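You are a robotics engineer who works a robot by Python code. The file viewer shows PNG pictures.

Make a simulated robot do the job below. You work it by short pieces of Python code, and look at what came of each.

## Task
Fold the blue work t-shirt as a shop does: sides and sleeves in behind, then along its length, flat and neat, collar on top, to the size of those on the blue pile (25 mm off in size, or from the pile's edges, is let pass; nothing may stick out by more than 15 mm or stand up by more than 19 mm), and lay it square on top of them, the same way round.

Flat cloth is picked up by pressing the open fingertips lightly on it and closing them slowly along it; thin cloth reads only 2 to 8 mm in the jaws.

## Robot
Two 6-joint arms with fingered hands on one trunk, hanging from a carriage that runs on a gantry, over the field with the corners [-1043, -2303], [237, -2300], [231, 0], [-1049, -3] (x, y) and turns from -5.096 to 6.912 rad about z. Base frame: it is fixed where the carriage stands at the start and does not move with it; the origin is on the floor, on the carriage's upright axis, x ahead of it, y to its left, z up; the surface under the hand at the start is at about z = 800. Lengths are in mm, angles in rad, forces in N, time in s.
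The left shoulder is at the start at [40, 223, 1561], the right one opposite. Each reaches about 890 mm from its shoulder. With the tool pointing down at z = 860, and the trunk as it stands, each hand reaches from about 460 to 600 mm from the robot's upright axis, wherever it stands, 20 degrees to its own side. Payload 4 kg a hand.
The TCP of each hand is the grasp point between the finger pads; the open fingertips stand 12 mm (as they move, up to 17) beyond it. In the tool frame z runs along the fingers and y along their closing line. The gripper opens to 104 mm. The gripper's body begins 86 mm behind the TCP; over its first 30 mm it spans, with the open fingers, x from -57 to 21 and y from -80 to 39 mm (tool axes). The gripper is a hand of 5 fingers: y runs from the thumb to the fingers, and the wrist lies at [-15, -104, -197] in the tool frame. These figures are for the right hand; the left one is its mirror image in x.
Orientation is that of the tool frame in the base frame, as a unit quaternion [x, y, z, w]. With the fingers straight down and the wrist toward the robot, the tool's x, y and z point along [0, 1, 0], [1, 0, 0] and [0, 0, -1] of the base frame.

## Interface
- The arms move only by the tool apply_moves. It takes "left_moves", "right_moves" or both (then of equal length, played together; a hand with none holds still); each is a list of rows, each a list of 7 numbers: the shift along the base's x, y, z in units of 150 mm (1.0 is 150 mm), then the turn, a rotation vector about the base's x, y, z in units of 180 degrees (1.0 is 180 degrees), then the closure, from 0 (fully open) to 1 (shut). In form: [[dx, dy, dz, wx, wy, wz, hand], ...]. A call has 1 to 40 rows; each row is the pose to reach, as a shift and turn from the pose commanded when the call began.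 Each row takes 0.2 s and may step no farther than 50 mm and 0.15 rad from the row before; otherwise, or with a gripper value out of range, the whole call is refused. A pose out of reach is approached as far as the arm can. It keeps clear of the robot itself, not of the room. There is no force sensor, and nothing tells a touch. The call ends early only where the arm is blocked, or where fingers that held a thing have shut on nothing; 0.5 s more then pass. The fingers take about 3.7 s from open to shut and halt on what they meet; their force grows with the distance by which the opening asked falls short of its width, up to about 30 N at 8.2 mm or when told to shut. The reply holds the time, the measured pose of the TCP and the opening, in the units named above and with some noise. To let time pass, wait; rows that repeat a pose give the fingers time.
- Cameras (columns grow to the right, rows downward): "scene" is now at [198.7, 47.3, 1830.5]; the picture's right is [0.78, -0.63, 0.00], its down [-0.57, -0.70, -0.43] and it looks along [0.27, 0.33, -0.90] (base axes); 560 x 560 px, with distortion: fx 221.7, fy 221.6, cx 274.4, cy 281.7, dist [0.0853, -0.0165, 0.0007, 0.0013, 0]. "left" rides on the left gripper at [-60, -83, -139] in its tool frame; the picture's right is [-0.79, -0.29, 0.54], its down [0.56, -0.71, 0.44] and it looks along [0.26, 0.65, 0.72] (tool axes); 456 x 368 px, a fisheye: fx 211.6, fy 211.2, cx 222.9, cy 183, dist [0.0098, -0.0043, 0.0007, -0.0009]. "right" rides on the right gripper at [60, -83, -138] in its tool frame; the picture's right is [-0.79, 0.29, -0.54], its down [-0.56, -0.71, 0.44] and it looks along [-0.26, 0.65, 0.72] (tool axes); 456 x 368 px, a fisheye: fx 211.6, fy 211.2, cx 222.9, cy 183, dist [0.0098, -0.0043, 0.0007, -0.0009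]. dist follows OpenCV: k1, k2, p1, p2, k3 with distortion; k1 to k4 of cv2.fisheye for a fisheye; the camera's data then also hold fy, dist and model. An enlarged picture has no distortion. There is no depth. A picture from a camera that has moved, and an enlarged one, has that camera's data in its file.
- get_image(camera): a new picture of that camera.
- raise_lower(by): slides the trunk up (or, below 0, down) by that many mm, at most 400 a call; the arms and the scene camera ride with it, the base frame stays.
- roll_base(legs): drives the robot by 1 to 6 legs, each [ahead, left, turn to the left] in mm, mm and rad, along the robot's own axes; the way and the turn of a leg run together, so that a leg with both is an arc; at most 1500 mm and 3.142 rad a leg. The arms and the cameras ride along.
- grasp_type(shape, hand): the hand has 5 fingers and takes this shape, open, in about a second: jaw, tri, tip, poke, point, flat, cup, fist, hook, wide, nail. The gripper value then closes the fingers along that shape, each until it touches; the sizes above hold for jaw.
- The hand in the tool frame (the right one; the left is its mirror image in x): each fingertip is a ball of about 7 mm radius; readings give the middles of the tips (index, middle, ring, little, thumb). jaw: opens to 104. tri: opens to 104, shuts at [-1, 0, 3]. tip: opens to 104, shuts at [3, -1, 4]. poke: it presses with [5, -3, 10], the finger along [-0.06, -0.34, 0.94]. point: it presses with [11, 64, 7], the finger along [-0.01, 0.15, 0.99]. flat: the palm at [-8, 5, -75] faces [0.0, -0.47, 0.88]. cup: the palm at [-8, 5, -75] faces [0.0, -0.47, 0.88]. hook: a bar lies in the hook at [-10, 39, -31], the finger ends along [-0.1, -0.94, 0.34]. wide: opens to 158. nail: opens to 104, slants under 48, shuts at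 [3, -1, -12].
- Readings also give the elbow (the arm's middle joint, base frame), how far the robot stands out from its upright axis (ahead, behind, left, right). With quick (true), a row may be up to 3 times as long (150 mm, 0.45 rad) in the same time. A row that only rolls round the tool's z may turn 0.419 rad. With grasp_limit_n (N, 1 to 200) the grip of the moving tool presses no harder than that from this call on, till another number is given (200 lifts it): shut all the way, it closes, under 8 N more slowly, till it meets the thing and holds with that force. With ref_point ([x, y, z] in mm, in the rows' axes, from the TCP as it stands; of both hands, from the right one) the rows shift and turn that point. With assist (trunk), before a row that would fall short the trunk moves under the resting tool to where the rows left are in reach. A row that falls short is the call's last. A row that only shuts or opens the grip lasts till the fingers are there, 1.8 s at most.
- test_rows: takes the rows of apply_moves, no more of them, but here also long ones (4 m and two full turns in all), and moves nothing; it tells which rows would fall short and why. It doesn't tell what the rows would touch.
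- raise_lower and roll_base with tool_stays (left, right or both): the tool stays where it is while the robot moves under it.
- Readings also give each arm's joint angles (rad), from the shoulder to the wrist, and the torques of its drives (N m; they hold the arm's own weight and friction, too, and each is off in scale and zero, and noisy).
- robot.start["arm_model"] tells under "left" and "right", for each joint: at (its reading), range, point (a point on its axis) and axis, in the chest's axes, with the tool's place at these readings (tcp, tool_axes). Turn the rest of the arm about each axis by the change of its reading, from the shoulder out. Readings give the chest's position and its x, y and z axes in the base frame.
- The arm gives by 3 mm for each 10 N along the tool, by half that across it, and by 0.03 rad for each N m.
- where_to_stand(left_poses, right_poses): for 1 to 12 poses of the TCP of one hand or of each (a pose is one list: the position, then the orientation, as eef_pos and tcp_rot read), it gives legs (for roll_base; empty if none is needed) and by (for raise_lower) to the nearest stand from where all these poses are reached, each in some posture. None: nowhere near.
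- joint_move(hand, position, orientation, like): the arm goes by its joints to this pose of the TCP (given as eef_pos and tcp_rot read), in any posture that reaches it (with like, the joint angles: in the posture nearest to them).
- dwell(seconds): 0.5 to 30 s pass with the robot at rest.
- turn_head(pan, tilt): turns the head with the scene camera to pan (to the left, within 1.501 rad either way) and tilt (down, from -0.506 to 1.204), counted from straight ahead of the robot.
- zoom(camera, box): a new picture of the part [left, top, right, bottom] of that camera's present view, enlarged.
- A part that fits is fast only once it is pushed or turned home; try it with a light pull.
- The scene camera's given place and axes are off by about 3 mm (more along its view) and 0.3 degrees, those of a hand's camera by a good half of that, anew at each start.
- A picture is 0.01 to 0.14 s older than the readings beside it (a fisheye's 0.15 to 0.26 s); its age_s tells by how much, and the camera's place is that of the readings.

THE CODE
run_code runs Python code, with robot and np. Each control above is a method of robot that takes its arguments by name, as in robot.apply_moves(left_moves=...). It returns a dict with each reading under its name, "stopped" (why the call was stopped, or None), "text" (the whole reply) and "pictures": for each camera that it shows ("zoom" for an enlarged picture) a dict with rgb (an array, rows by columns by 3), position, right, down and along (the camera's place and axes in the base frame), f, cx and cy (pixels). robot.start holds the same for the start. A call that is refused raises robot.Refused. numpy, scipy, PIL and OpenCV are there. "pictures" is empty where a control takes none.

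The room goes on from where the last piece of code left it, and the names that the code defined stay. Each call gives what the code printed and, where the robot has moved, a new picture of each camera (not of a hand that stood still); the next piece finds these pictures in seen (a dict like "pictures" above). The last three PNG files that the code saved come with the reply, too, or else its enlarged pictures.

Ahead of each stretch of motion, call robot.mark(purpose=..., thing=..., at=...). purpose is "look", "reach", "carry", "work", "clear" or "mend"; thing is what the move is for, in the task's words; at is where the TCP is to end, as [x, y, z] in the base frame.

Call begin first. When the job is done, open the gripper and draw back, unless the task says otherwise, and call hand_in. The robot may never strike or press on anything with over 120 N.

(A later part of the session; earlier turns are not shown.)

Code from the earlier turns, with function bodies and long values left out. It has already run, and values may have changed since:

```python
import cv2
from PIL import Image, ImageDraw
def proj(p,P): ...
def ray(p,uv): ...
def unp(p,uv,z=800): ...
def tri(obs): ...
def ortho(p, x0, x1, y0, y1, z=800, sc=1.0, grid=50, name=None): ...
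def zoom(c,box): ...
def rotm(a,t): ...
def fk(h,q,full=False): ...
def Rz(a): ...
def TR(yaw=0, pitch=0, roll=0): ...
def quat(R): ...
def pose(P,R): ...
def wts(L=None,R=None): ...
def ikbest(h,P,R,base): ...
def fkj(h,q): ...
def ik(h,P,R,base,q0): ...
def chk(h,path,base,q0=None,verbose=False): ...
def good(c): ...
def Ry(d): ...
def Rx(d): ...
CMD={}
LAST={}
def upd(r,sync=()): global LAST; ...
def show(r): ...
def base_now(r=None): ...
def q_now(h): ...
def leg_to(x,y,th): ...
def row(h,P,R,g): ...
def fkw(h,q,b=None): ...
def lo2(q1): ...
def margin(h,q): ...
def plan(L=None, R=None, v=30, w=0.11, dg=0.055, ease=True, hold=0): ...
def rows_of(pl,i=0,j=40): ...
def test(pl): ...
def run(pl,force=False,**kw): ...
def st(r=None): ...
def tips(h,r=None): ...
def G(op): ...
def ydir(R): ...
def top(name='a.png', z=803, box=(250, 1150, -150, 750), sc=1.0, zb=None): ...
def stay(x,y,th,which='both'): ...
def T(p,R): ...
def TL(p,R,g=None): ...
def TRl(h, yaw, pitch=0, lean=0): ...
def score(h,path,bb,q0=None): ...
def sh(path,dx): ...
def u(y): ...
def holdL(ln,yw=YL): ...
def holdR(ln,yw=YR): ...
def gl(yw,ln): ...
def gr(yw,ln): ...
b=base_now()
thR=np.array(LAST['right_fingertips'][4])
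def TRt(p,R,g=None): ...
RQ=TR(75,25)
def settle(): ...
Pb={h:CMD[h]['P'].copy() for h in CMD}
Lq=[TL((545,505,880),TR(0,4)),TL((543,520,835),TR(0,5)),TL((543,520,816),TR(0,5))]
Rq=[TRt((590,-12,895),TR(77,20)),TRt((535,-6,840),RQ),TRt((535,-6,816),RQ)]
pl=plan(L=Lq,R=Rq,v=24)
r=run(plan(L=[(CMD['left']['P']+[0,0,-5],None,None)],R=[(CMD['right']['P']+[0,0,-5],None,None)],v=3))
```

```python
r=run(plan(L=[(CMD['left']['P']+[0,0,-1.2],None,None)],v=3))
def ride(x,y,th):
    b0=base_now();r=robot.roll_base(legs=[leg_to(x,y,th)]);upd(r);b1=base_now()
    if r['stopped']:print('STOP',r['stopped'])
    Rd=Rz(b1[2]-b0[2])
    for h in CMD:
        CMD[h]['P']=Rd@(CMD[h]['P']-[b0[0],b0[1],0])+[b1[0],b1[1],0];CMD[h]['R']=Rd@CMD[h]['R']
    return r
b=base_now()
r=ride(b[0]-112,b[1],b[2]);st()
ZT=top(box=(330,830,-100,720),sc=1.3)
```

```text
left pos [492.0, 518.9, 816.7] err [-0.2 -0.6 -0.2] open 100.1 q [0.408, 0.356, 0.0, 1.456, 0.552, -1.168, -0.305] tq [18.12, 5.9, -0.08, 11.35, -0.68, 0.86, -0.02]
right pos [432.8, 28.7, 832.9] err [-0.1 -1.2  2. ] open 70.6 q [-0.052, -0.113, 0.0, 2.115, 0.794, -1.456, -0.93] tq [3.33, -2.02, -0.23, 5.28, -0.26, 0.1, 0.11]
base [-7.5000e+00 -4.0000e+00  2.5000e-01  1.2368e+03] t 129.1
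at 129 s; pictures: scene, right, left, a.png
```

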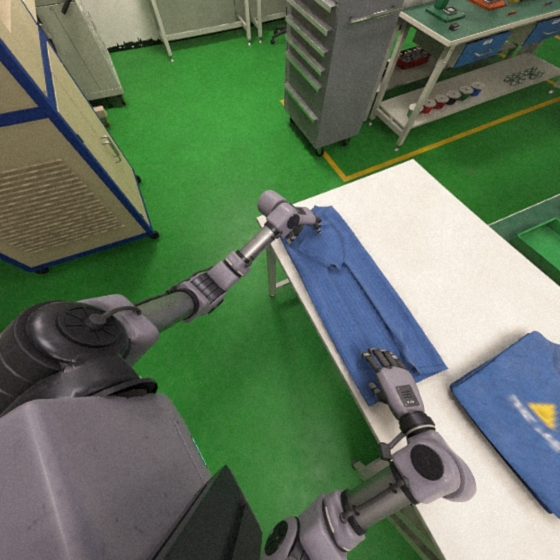

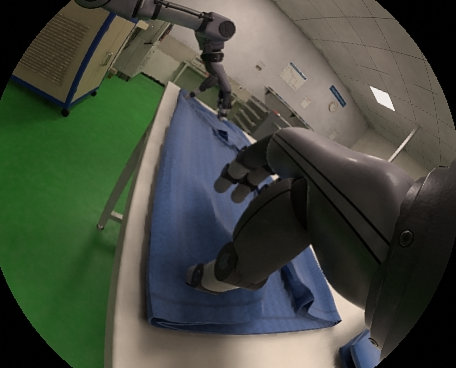

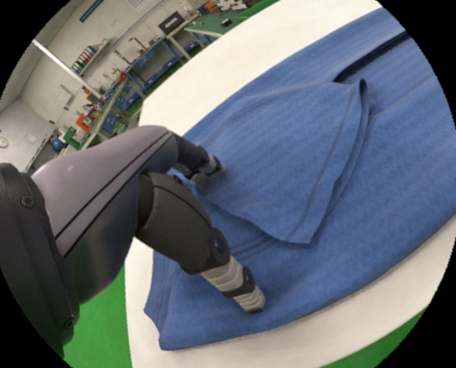

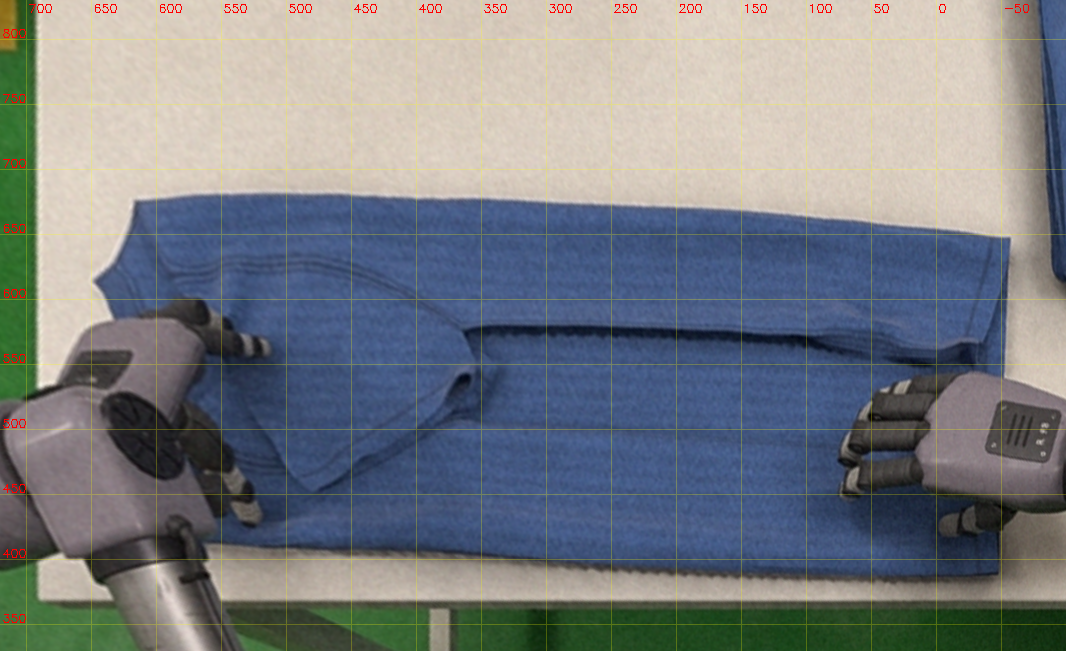

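```python
BH=(229,-545,0.9,1237)
YL,LNL,YR=38,9,110
RLg=TRl('left',YL,3.5,LNL);RRg=TRl('right',YR,2.5,0)
tL=np.array([397,-40,0.]);tR=np.array([639,-47,0.])
PLg=tL+37*u(YL);PRg=tR+37*u(YR)
print(score('left',[(PLg+[0,0,815],RLg),(PLg+24*u(YL)+[0,0,815],RLg)],BH),score('right',[(PRg+[0,0,815],RRg),(PRg+24*u(YR)+[0,0,815],RRg)],BH))
for z in (815,860,900): print(z,chk('left',[(PLg+[0,0,z],RLg)],BH),chk('right',[(PRg+[0,0,z],RRg)],BH))
def rel(P,R,bfrom,bto):
    Rd=Rz(bto[2]-bfrom[2]);return Rd@(np.array(P,float)-[bfrom[0],bfrom[1],0])+[bto[0],bto[1],0],Rd@R
b=base_now()
PLh,RLh=rel(PLg+[0,0,885],TRl('left',YL,8,LNL+4),BH,b);PRh,RRh=rel(PRg+[0,0,885],TRl('right',YR,8,0),BH,b)
print(PLh,PRh)
pl=plan(L=[(CMD['left']['P']+[0,0,35],None,None),(PLh,RLh,G(60))],R=[(CMD['right']['P']+[0,0,35],None,None),(PRh,RRh,G(60))],v=35);print(test(pl))
```

```text
0.054800688967668765 0.048935265466001576
815 [0.1, 0.06, 908, 1.37, 1.83] [0.0, 0.05, 1043, 1.17, 0.78]
860 [0.3, 0.05, 914, 1.5, 1.92] [0.1, 0.03, 1043, 1.3, 0.92]
900 [0.0, 0.04, 922, 1.62, 1.98] [0.1, 0.02, 1050, 1.4, 1.01]
[468.79245117 296.94404792 885.        ] [631.20443868 179.79962275 885.        ]
["right hand would fall short: row 3, 4, 5, 6, 7, 8, 9, 10 (row 3: the arm would meet the robot's body; short by 15.0 mm and 0.017 rad; another posture of the arm reaches the last pose; with assist the robot looks for a place from which the rows are in reach)"]
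at 129 s; pictures: scene
```

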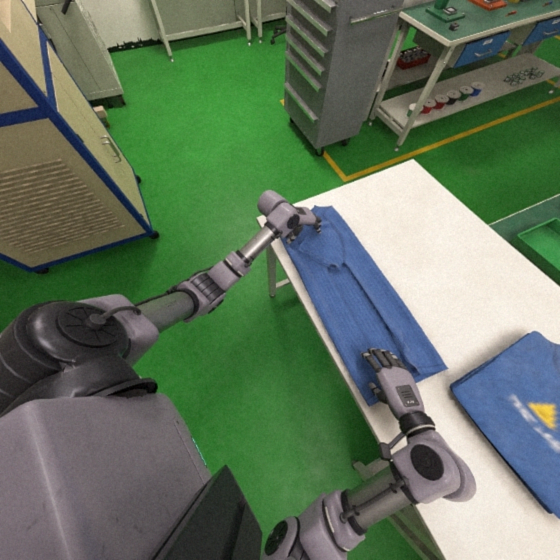

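```python
robot.mark(purpose='reach',thing='blue work t-shirt, hem corners',at=[426,-17,885])
pl=plan(L=[(CMD['left']['P']+[0,0,35],None,None),((480,400,885),None,G(80)),(PLh,RLh,G(60))],R=[(CMD['right']['P']+[5,0,35],None,None),((565,90,885),TR(75,18),None),(PRh,RRh,G(60))],v=38);print(test(pl))
r=run(pl);st()
r=ride(229,-545,0.9);st()
```

```text
['every row is in reach']
left pos [467.6, 296.0, 884.6] err [-1.2 -0.9 -0.4] open 54.5 q [0.234, -0.086, 0.0, 1.997, 0.274, -1.494, -0.103] tq [15.58, -0.97, 0.04, 10.19, -0.4, 0.8, 0.02]
right pos [630.0, 178.2, 887.3] err [-1.2 -1.6  2.3] open 59.6 q [0.792, -0.344, 0.0, 1.082, 0.318, -1.354, -0.822] tq [15.07, -7.03, -0.07, 6.18, -0.25, 0.77, 0.12]
base [-8.4000e+00 -4.1000e+00  2.5000e-01  1.2368e+03] t 131.6
left pos [420.1, -8.7, 884.3] err [-0.6 -1.2 -0.7] open 61.0 q [0.234, -0.084, 0.0, 1.995, 0.276, -1.494, -0.101] tq [15.54, -1.37, -0.02, 10.47, -0.54, 0.84, -0.02]
right pos [620.6, -3.1, 887.0] err [-0.2 -2.1  2. ] open 59.6 q [0.789, -0.344, 0.0, 1.086, 0.318, -1.353, -0.824] tq [15.86, -6.24, 0.07, 6.51, -0.04, 0.63, 0.18]
base [ 2.2690e+02 -5.3740e+02  9.0800e-01  1.2368e+03] t 135.3
at 135 s; pictures: scene, right, left
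```

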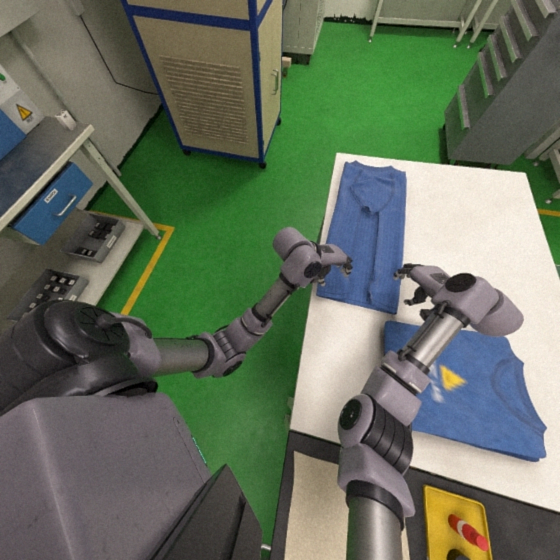

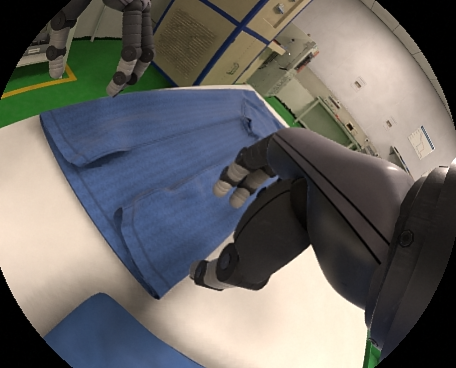

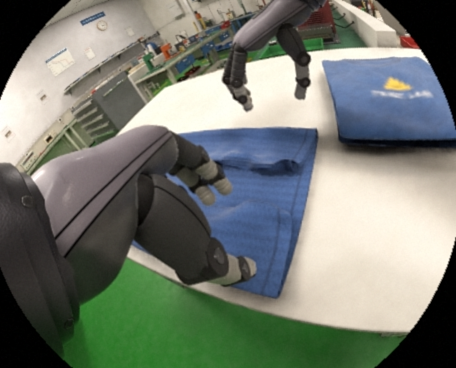

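```python
upd(LAST,('left','right'))
for h in CMD: CMD[h]['P'][2]+=0.3
print('near',unp(seen['left'],(279,298),804).round(1),unp(seen['right'],(40,115),804).round(1),tri([(seen['left'],(279,298)),(seen['right'],(40,115))]))
print('far',unp(seen['left'],(317,129),804).round(1),unp(seen['right'],(159,299),804).round(1),tri([(seen['left'],(317,129)),(seen['right'],(159,299))]))
ZT=top(box=(330,830,-100,720),sc=1.3,z=806)
zs=zoom('scene',[335,150,415,230]);ortho(zs,380,720,330,700,z=806,sc=2.2,name='b.png',grid=20)
```

```text
near [386.  -47.9 804. ] [377.7 -45.9 804. ] (array([385.06888536, -48.90094953, 810.90585213]), [array([-0.5, -0.2]), array([-0.4,  0.1])])
far [652.7 -52.  804. ] [640.5 -54.1 804. ] (array([638.90657187, -55.40387093, 813.42715733]), [array([0.9, 0.3]), array([ 1.3, -1. ])])
at 135 s; pictures: a.png, b.png
```

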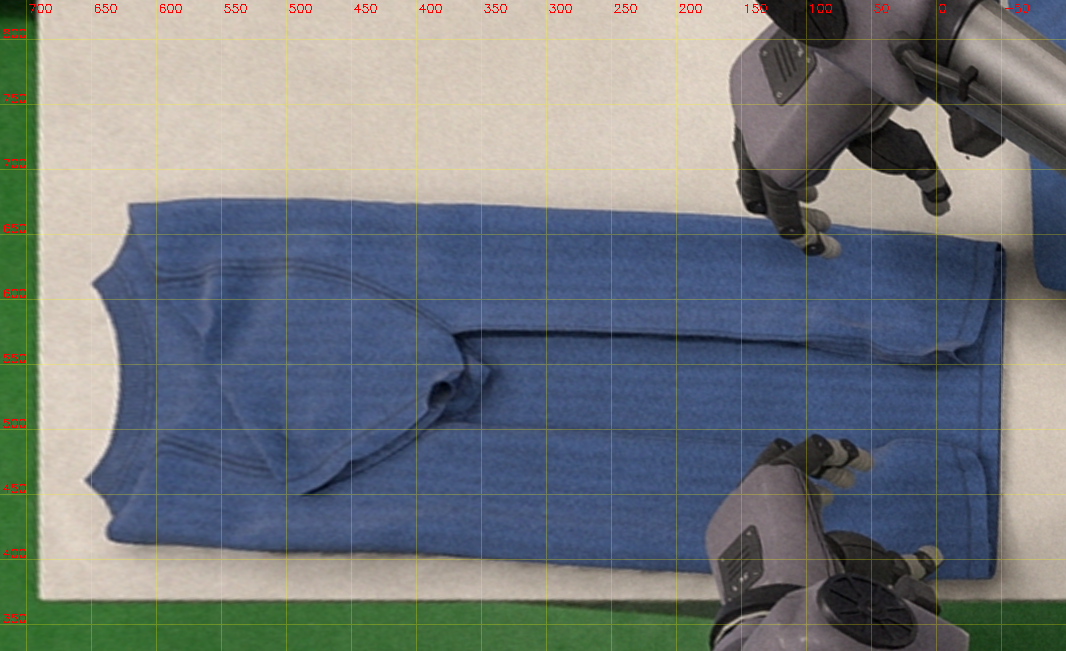

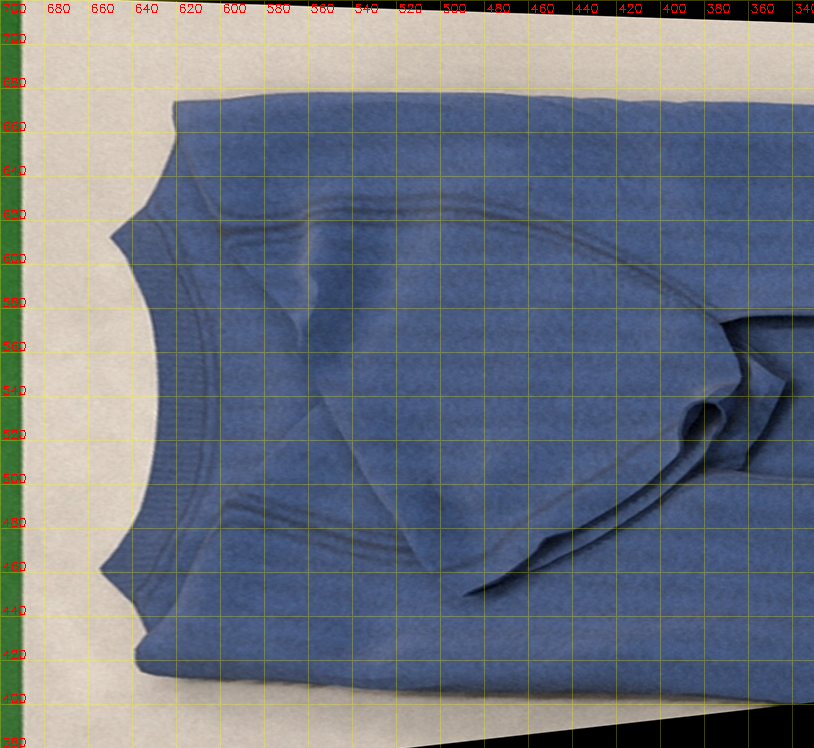

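```python
tL=np.array([394,-40,0.]);tR=np.array([632,-47,0.])
RLg=TRl('left',YL,3.5,8);RRg=TRl('right',YR,2.2,0)
for h,Rm in (('left',RLg),('right',RRg)): print(h,(np.array(LAST[h+'_fingertips'])@Rm.T).round(1).tolist())
PLg=tL+38*u(YL)+[0,0,814];PRg=tR+38*u(YR)+[0,0,813.5]
robot.mark(purpose='reach',thing='blue work t-shirt, hem corners',at=list(PLg))
pl=plan(L=[(PLg+[0,0,25],RLg,None),(PLg+[0,0,6],RLg,None),(PLg,RLg,None)],R=[(PRg+[0,0,25],RRg,None),(PRg+[0,0,6],RRg,None),(PRg,RRg,None)],v=12);print(test(pl))
r=run(pl);st();print(tips('left').round(1).tolist(),tips('right').round(1).tolist())
```

```text
left [[35.0, 15.0, -0.9], [23.0, 29.7, -2.9], [11.9, 45.0, -1.4], [-3.4, 64.0, 7.0], [-30.2, -24.4, -5.8]]
right [[-20.6, 31.8, -2.5], [-3.4, 38.9, -2.9], [14.6, 45.1, 1.4], [35.3, 52.9, 13.9], [13.0, -36.0, -4.3]]
['every row is in reach']
left pos [424.5, -16.0, 816.2] err [0.6 0.6 2.2] open 61.4 q [0.192, -0.168, 0.0, 1.84, 0.122, -1.377, -0.209] tq [13.2, -1.75, 0.14, 8.4, -0.81, 0.38, -0.11]
right pos [619.4, -10.5, 815.0] err [0.4 0.8 1.5] open 59.8 q [0.796, -0.337, 0.0, 0.864, 0.269, -1.213, -0.857] tq [13.15, -7.17, -0.14, 6.05, -0.52, 0.57, 0.12]
base [ 2.270e+02 -5.371e+02  9.080e-01  1.237e+03] t 137.2
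[[459.5, -1.0, 815.2], [447.5, 13.7, 813.2], [436.4, 29.0, 814.7], [421.1, 48.1, 823.1], [395.9, -39.5, 811.2]] [[598.8, 21.3, 812.5], [616.0, 28.4, 812.1], [633.9, 34.6, 816.4], [654.7, 42.4, 828.8], [632.4, -46.5, 810.7]]
at 137 s; pictures: scene, right, left
```

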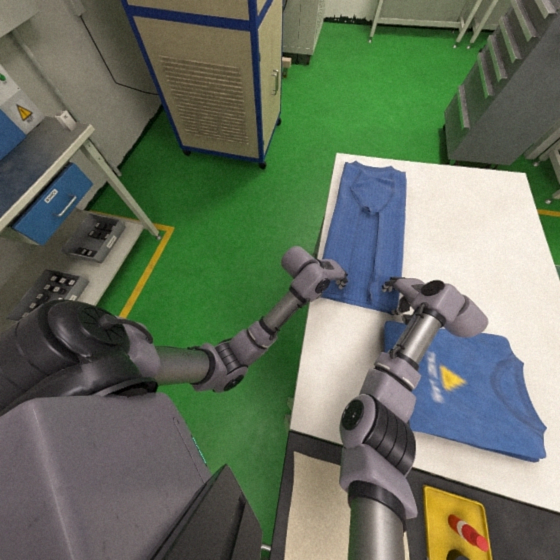

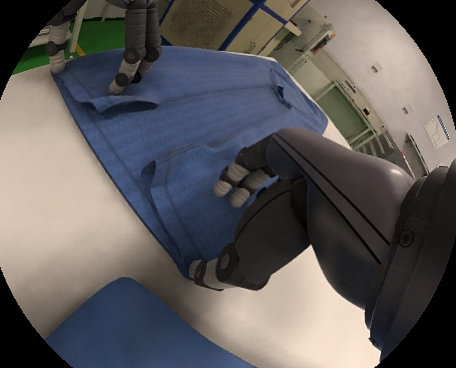

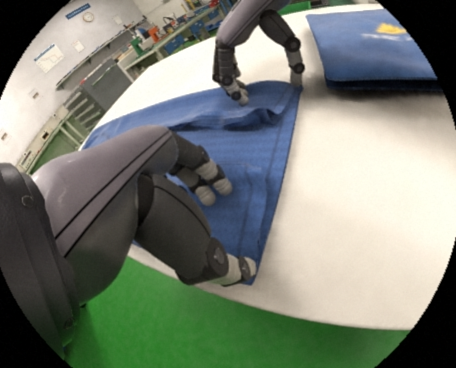

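```python
robot.mark(purpose='work',thing='blue work t-shirt, pinch hem corners',at=list(PLg+24*u(YL)))
r=run(plan(L=[(PLg+[0,0,-0.7],TRl('left',YL,2.5,8),None),(PLg+12*u(YL)+[0,0,-1],TRl('left',YL,3.3,8),G(33))],R=[(PRg+[0,0,-0.7],TR(YR,1.5),None),(PRg+12*u(YR)+[0,0,-0.7],TR(YR,2.2),G(33))],dg=0.036,ease=False));st()
print(tips('left').round(1).tolist(),tips('right').round(1).tolist())
a=zoom('right',[130,150,290,310]);b_=zoom('left',[160,150,320,310])
Image.fromarray(np.hstack([b_['rgb'],a['rgb']])).save('b.png')
```

```text
left pos [434.3, -7.8, 815.3] err [0.9 1.4 2.3] open 35.9 q [0.225, -0.171, 0.0, 1.791, 0.112, -1.361, -0.208] tq [12.48, -2.27, 0.2, 7.91, -0.86, 0.1, -0.13]
right pos [615.7, 0.9, 815.0] err [0.8 0.9 2.2] open 32.7 q [0.841, -0.346, 0.0, 0.777, 0.267, -1.166, -0.852] tq [14.08, -5.95, -0.32, 5.09, -0.6, 0.3, 0.12]
base [ 2.2730e+02 -5.3690e+02  9.0800e-01  1.2369e+03] t 139.2
[[458.7, -0.9, 814.1], [446.8, 14.9, 811.5], [435.7, 29.5, 813.2], [423.6, 45.9, 821.6], [413.2, -24.1, 810.4]] [[599.3, 20.9, 811.8], [616.1, 26.9, 811.7], [633.4, 33.3, 814.4], [652.2, 40.5, 827.7], [624.2, -24.5, 810.2]]
at 139 s; pictures: scene, right, left, b.png
```

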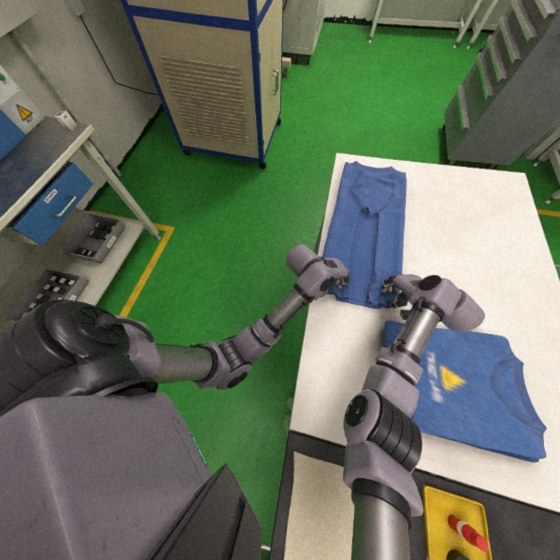

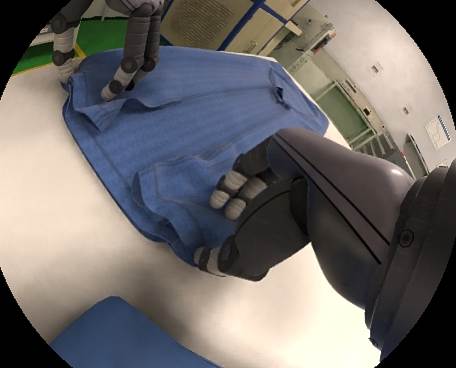

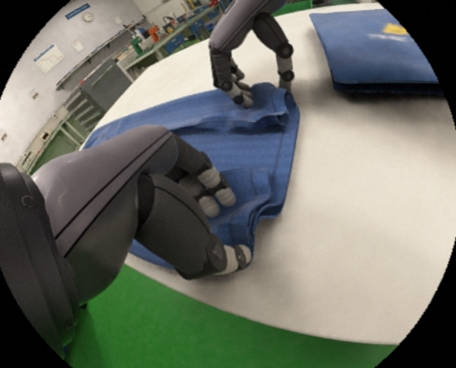

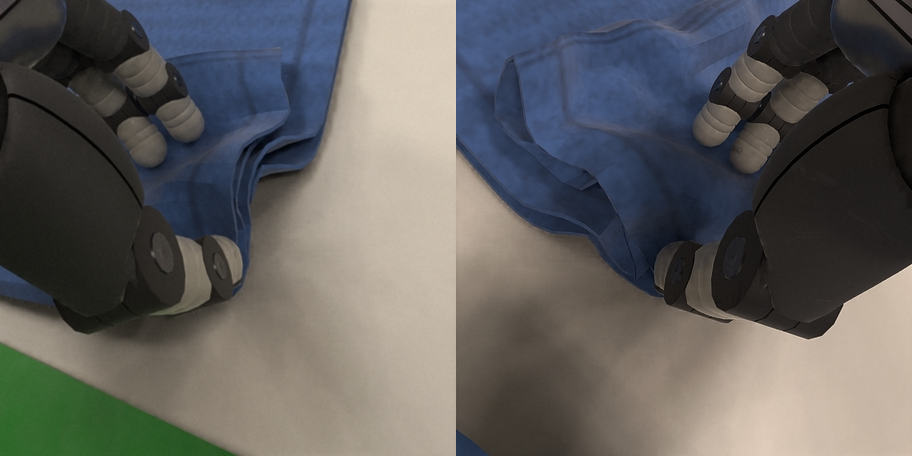

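```python
r=run(plan(L=[(PLg+24*u(YL)+[0,0,-0.5],TRl('left',YL,3.5,9),1.0)],R=[(PRg+23*u(YR)+[0,0,-0.5],TR(YR,2.0),1.0)],dg=0.036,ease=False,hold=3));st()
print(r['left_fingertips'],r['right_fingertips'])
robot.mark(purpose='work',thing='blue work t-shirt, fold the hem up to the collar',at=[440,0,850])
pl=plan(L=[(CMD['left']['P']+[-3,0,36],TRl('left',YL,3.5,13),None)],R=[(CMD['right']['P']+[1,-4,36],None,None)],v=10);print(test(pl))
r=run(pl);st();print(r['left_fingertips'],r['right_fingertips'])
a=zoom('right',[130,150,290,310]);b_=zoom('left',[160,150,320,310])
Image.fromarray(np.hstack([b_['rgb'],a['rgb']])).save('b.png')
```

```text
left pos [443.1, -0.0, 815.5] err [0.2 1.8 2. ] open 7.6 q [0.255, -0.162, 0.0, 1.751, 0.133, -1.344, -0.197] tq [13.36, -2.33, 0.18, 8.23, -0.54, 0.24, -0.02]
right pos [611.6, 11.5, 814.8] err [0.5 1.2 1.8] open 6.0 q [0.888, -0.353, 0.0, 0.688, 0.276, -1.115, -0.85] tq [14.85, -5.59, 0.19, 5.18, -0.39, 0.34, 0.12]
base [ 2.2710e+02 -5.3700e+02  9.0800e-01  1.2368e+03] t 142.1
[[-7.3, 11.7, 3.8], [10.4, 10.0, 3.5], [26.0, 6.9, 0.8], [44.1, 6.6, -11.7], [-2.0, -4.6, -0.3]] [[7.0, 12.5, 4.6], [-9.7, 11.6, 4.2], [-26.8, 6.3, 1.3], [-44.2, 5.7, -12.0], [0.6, -3.9, 0.4]]
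['every row is in reach']
left pos [439.8, -1.6, 849.6] err [-0.1  0.2  0.1] open 1.8 q [0.286, -0.122, 0.0, 1.826, 0.22, -1.459, -0.127] tq [16.65, -2.06, 0.03, 11.02, -0.42, 1.05, -0.04]
right pos [611.8, 6.7, 848.6] err [-0.3  0.4 -0.4] open 0.5 q [0.859, -0.367, 0.0, 0.845, 0.243, -1.244, -0.81] tq [16.45, -5.63, -0.16, 6.27, -0.37, 0.55, 0.15]
base [ 2.2690e+02 -5.3750e+02  9.0800e-01  1.2368e+03] t 143.7
[[-6.1, 11.5, 5.4], [10.0, 9.3, 3.6], [26.2, 3.9, 0.0], [44.0, 2.2, -11.5], [-2.1, -5.1, 0.8]] [[6.6, 11.5, 4.5], [-10.0, 9.8, 4.6], [-26.4, 4.4, 0.2], [-43.2, 4.2, -11.7], [1.0, -4.1, 0.1]]
at 144 s; pictures: scene, right, left, b.png
```

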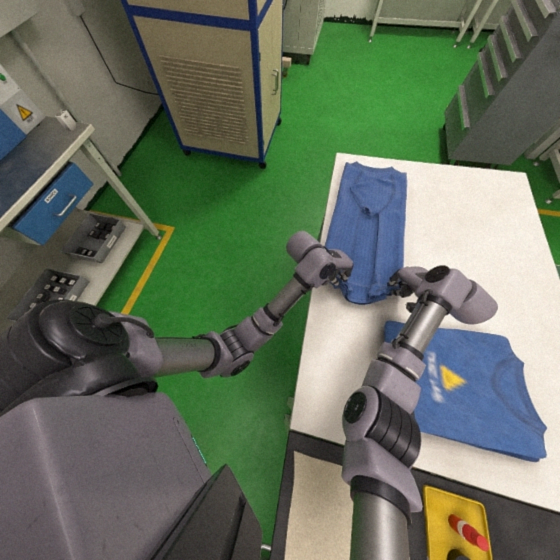

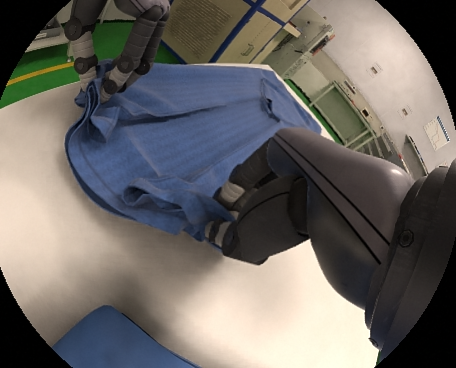

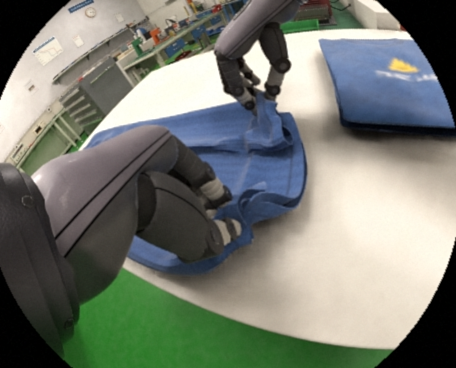

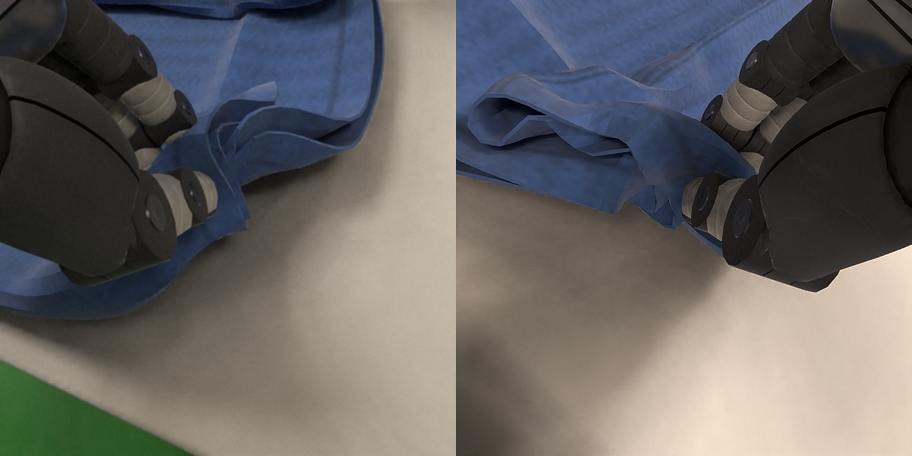

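```python
a=zoom('right',[40,50,220,230]);b_=zoom('left',[190,60,350,220]);zs=zoom('scene',[320,245,420,345])
Image.fromarray(np.hstack([b_['rgb'],a['rgb'],cv2.resize(zs['rgb'],(456,456))])).save('b.png')
```

```text
at 145 s; pictures: b.png
```

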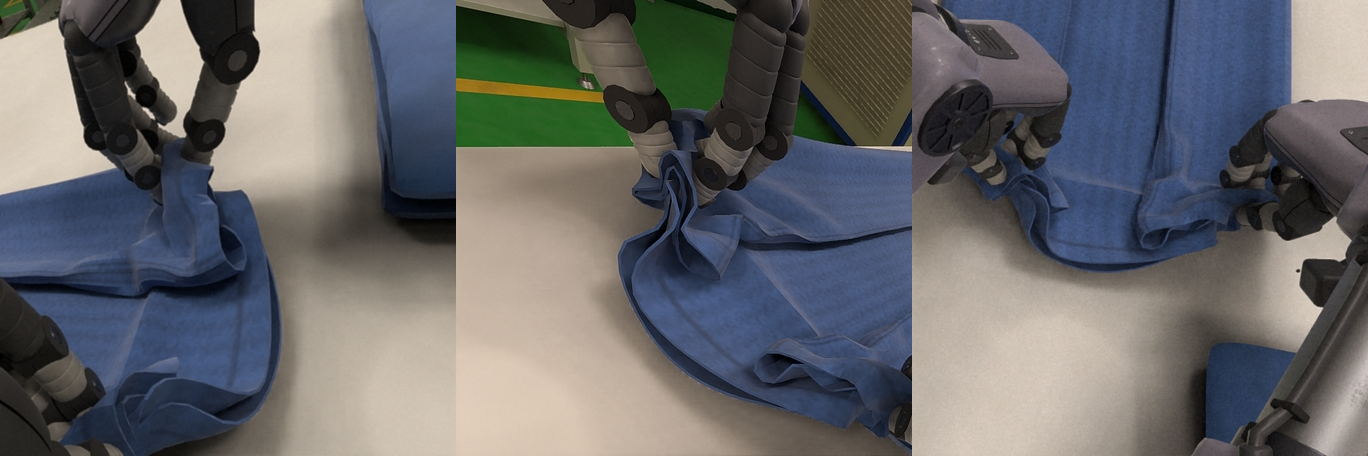

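```python
robot.mark(purpose='work',thing='blue work t-shirt, fold the hem up to the collar',at=[416,0,1030])
pl=plan(L=[((416,2,880),TRl('left',YL+4,3,13),None)],R=[((620,0,880),TR(YR,2),None)],v=12);print(test(pl))
r=run(pl);st()
def lift(by):
    z0=base_now()[3];r=robot.raise_lower(by=by);upd(r,('left','right'))
    if r['stopped']:print('STOP',r['stopped'])
    return r
r=lift(150);st()
ZT=top(box=(330,830,-100,720),sc=1.3,z=806)
```

```text
['every row is in reach']
left pos [416.2, 2.3, 880.3] err [0.2 0.3 0.3] open 0.9 q [0.288, -0.084, 0.0, 1.932, 0.213, -1.553, -0.037] tq [16.35, -0.85, 0.26, 10.2, -1.22, 0.34, -0.04]
right pos [619.3, -0.2, 880.0] err [-0.7 -0.2  0. ] open 0.2 q [0.853, -0.363, 0.0, 0.958, 0.239, -1.351, -0.785] tq [16.31, -3.42, 0.25, 7.19, -0.93, 0.94, 0.03]
base [ 2.2690e+02 -5.3740e+02  9.0800e-01  1.2368e+03] t 145.9
left pos [415.8, 1.9, 1029.1] err [0. 0. 0.] open 0.9 q [0.286, -0.084, 0.0, 1.934, 0.215, -1.552, -0.037] tq [16.2, -0.77, 0.02, 11.04, -1.17, 0.4, 0.01]
right pos [618.9, -0.1, 1028.6] err [0. 0. 0.] open 0.2 q [0.855, -0.363, 0.0, 0.955, 0.237, -1.347, -0.785] tq [16.69, -5.13, -0.54, 7.17, -1.06, 0.87, 0.17]
base [ 2.2680e+02 -5.3750e+02  9.0800e-01  1.3861e+03] t 148.3
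at 148 s; pictures: scene, right, left, a.png
```

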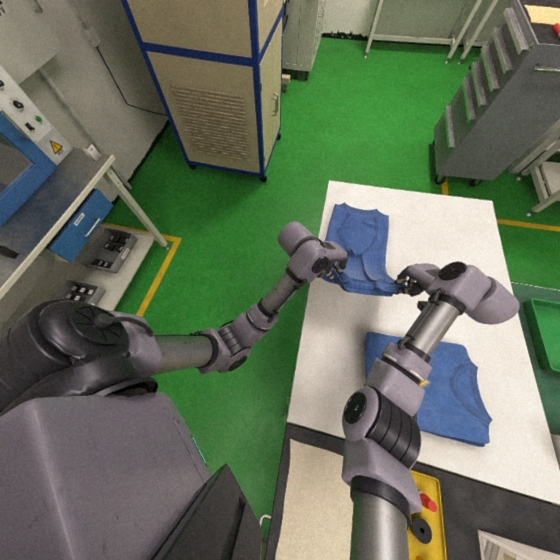

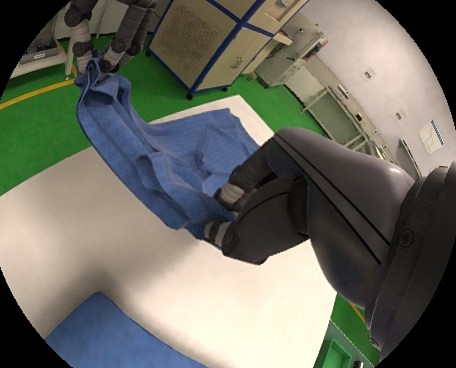

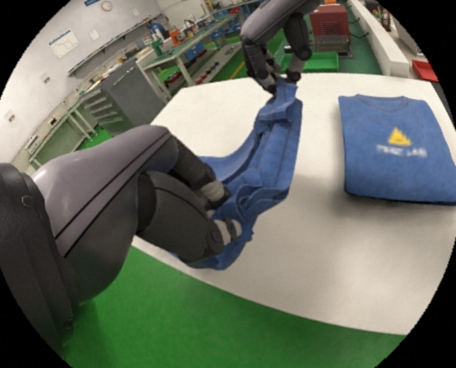

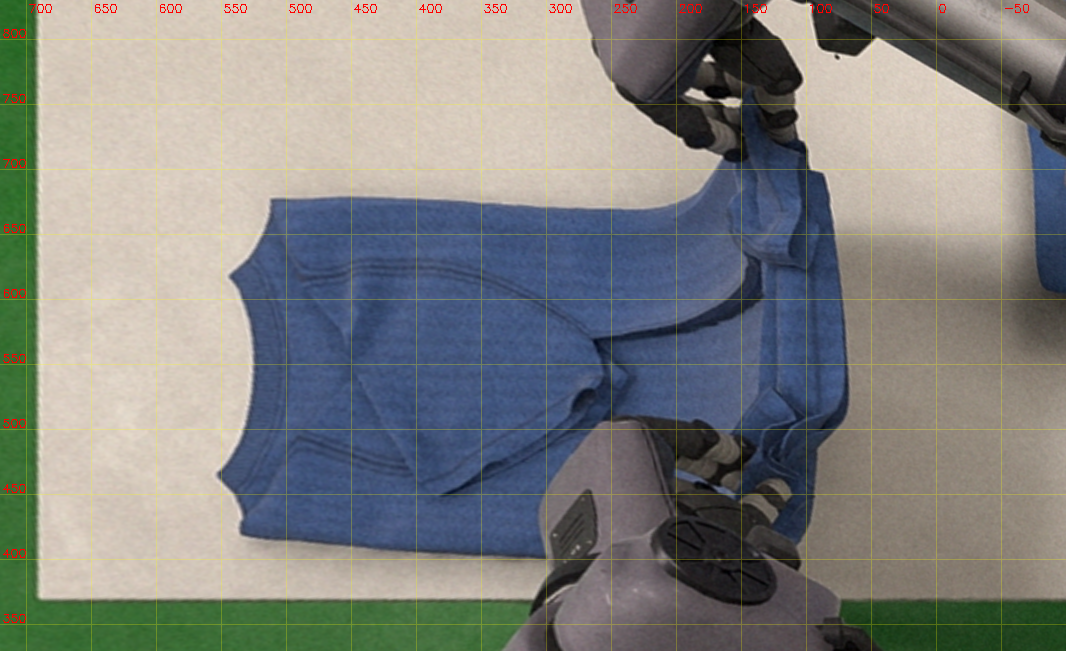

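```python
robot.mark(purpose='work',thing='blue work t-shirt, fold the hem up to the collar',at=[432,460,940])
def go(dx,dy,dth=0):
    b=base_now();r=robot.roll_base(legs=[leg_to(b[0]+dx,b[1]+dy,b[2]+dth)]);upd(r,('left','right'))
    if r['stopped']:print('STOP',r['stopped'])
    return r
r=go(3,372);st()
ZT=top(box=(330,830,-100,720),sc=1.3,z=806)
```

```text
left pos [419.1, 372.2, 1029.9] err [0. 0. 0.] open 0.9 q [0.286, -0.084, 0.0, 1.936, 0.215, -1.553, -0.037] tq [15.92, -0.21, 0.06, 10.58, -0.98, 0.48, -0.06]
right pos [622.7, 369.9, 1029.8] err [0. 0. 0.] open 0.2 q [0.857, -0.363, 0.0, 0.953, 0.239, -1.349, -0.785] tq [17.16, -5.08, -0.45, 6.69, -0.91, 0.92, 0.01]
base [ 2.2820e+02 -1.6670e+02  9.0500e-01  1.3862e+03] t 151.1
at 151 s; pictures: scene, right, left, a.png
```

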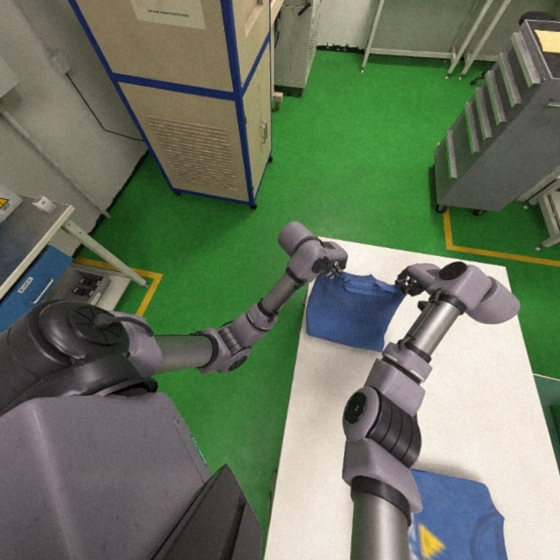

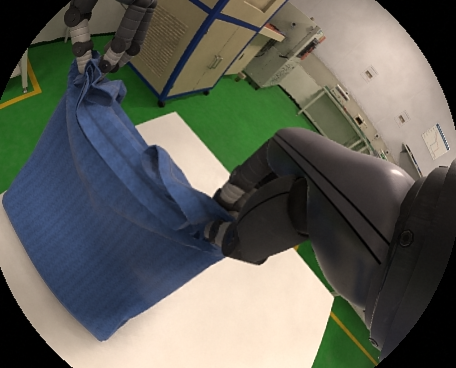

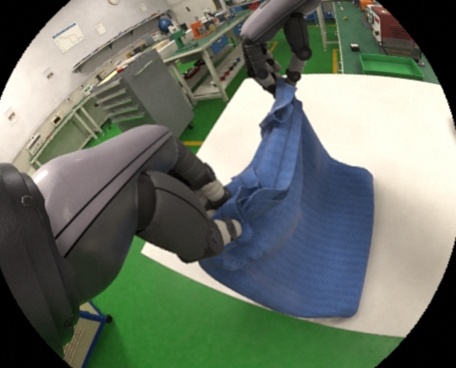

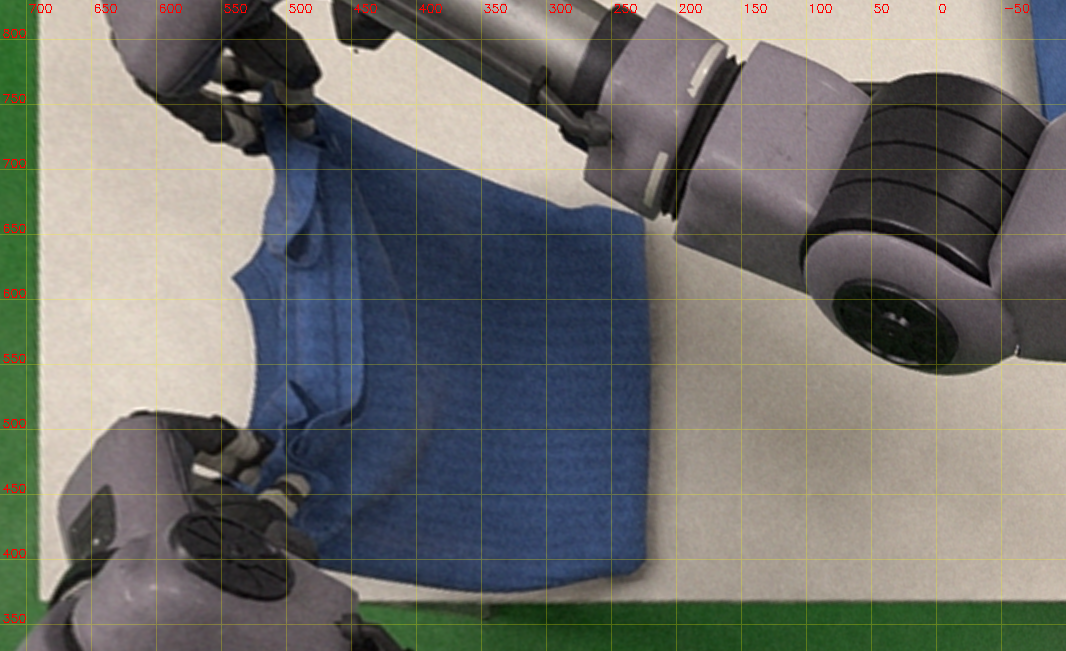

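```python
robot.mark(purpose='mend',thing='blue work t-shirt, set the length of the fold',at=[419,255,1030])
r=go(0,-115);st()
ZT=top(box=(330,830,-100,720),sc=1.3,z=812)
```

```text
left pos [419.8, 257.9, 1029.6] err [0. 0. 0.] open 0.9 q [0.288, -0.086, 0.0, 1.934, 0.213, -1.553, -0.037] tq [15.84, -0.43, 0.04, 10.72, -1.06, 0.5, -0.11]
right pos [623.0, 255.5, 1029.5] err [0. 0. 0.] open 0.2 q [0.857, -0.363, 0.0, 0.953, 0.239, -1.347, -0.785] tq [16.61, -4.8, -0.32, 6.69, -0.79, 0.72, 0.07]
base [ 2.2850e+02 -2.8090e+02  9.0500e-01  1.3862e+03] t 152.7
at 153 s; pictures: scene, right, left, a.png
```

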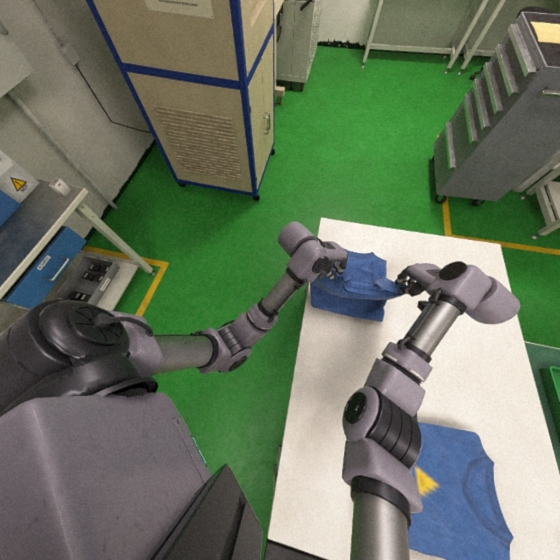

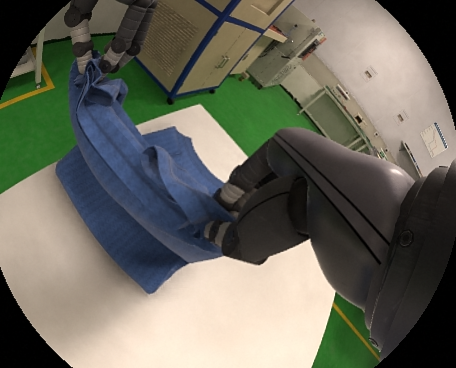

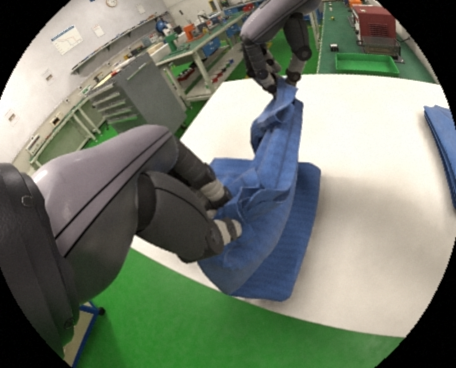

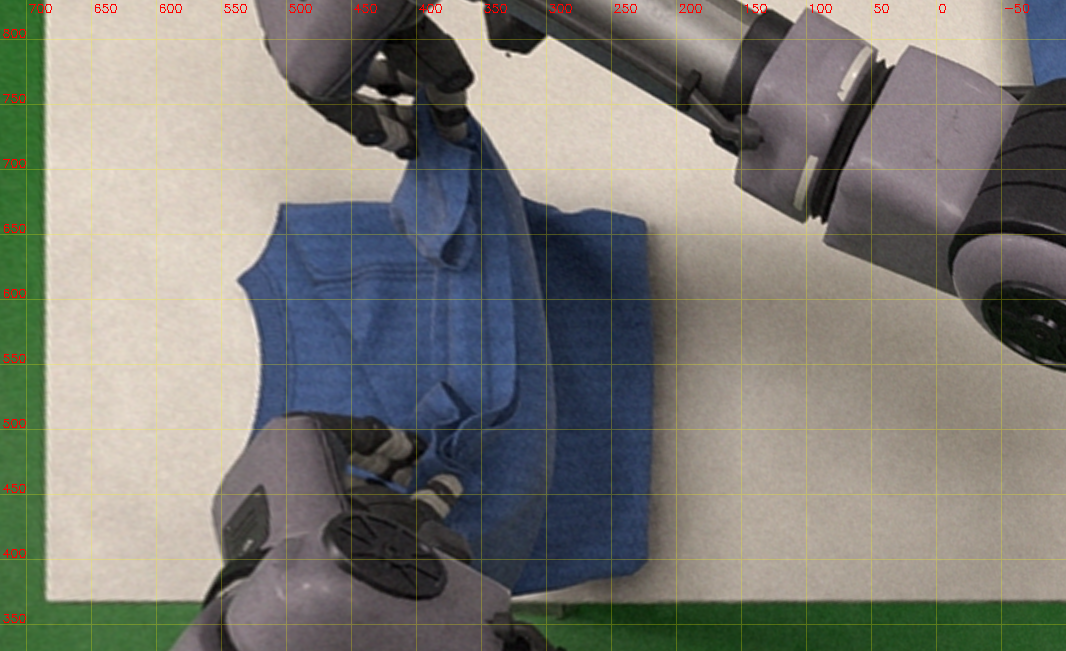

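```python
robot.mark(purpose='mend',thing='blue work t-shirt, set the length of the fold',at=[419,170,1040])
r=lift(72);r=go(0,-88);st()
ZT=top(name='b.png',box=(330,830,0,620),sc=1.2,z=812)
r=lift(-62);st()
ZT=top(box=(330,830,0,620),sc=1.2,z=812)
```

```text
left pos [418.8, 170.0, 1101.7] err [0. 0. 0.] open 0.9 q [0.288, -0.086, 0.0, 1.932, 0.213, -1.553, -0.037] tq [15.69, -0.2, -0.01, 10.59, -0.97, 0.53, -0.06]
right pos [621.0, 167.7, 1101.1] err [0. 0. 0.] open 0.2 q [0.855, -0.365, 0.0, 0.953, 0.237, -1.347, -0.785] tq [17.25, -5.0, -0.17, 6.53, -0.85, 0.79, 0.08]
base [ 2.2770e+02 -3.6910e+02  9.0500e-01  1.4582e+03] t 155.6
left pos [419.2, 170.4, 1040.3] err [0. 0. 0.] open 0.9 q [0.29, -0.086, 0.0, 1.932, 0.213, -1.553, -0.037] tq [15.43, -0.26, -0.01, 10.3, -0.83, 0.65, -0.13]
right pos [620.8, 167.7, 1040.0] err [0. 0. 0.] open 0.2 q [0.855, -0.365, 0.0, 0.956, 0.236, -1.349, -0.785] tq [16.12, -5.39, 0.18, 6.07, -0.64, 0.89, -0.11]
base [ 2.2790e+02 -3.6930e+02  9.0500e-01  1.3962e+03] t 157.4
at 158 s; pictures: scene, right, left, b.png, a.png
```

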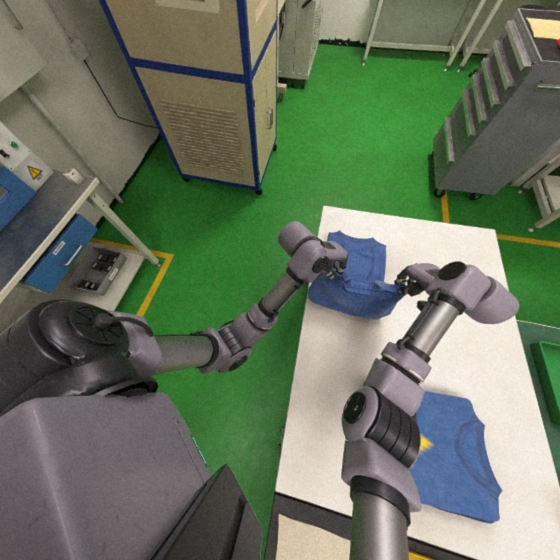

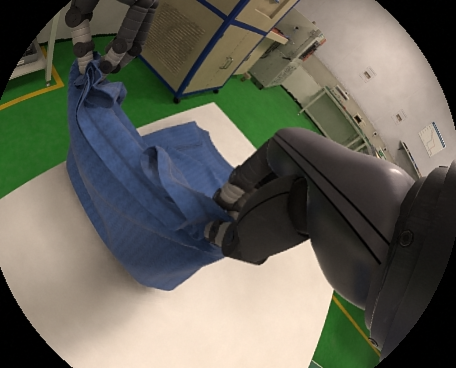

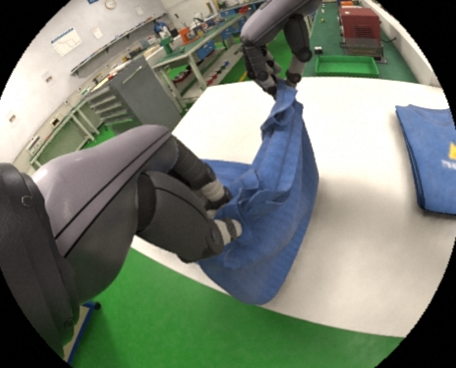

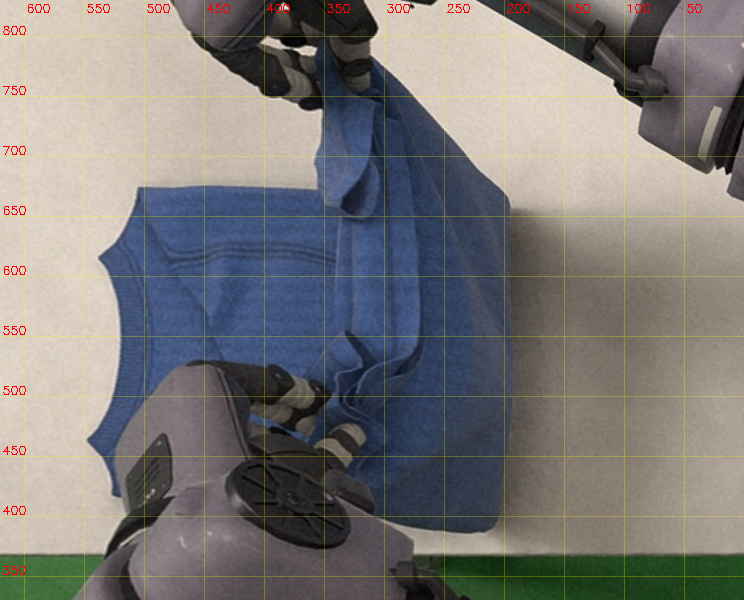

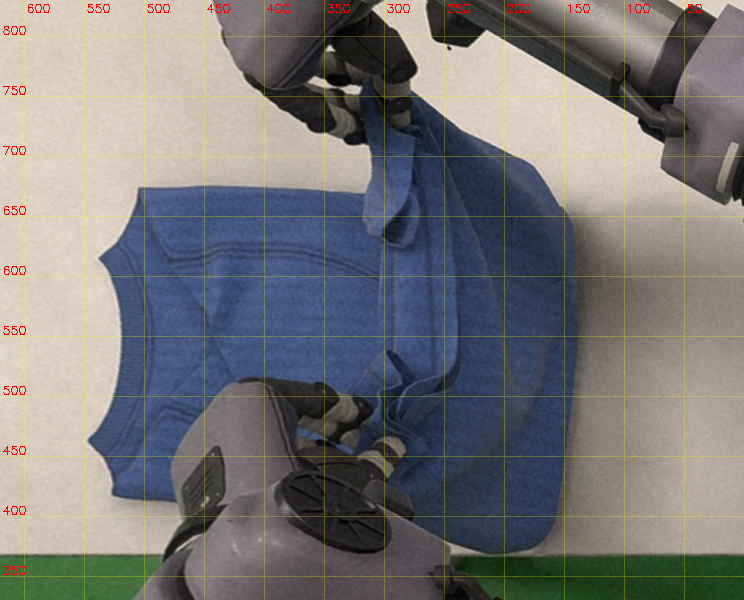

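```python
robot.mark(purpose='work',thing='blue work t-shirt, fold the hem up to the collar',at=[432,385,940])
r=go(1,122)
ZT=top(name='b.png',box=(330,830,0,620),sc=1.2,z=812)
r=lift(-100)
r=go(0,90);st()
ZT=top(box=(330,830,0,620),sc=1.2,z=812)
```

```text
left pos [419.6, 383.3, 939.8] err [0. 0. 0.] open 0.9 q [0.288, -0.086, 0.0, 1.929, 0.213, -1.55, -0.038] tq [16.03, -0.5, 0.11, 10.45, -0.91, 0.52, -0.07]
right pos [621.0, 380.3, 939.9] err [0. 0. 0.] open 0.2 q [0.853, -0.365, 0.0, 0.956, 0.236, -1.349, -0.785] tq [17.32, -5.73, 0.23, 6.22, -0.7, 0.85, 0.11]
base [ 2.2760e+02 -1.5610e+02  9.0500e-01  1.2969e+03] t 162.9
at 163 s; pictures: scene, right, left, b.png, a.png
```

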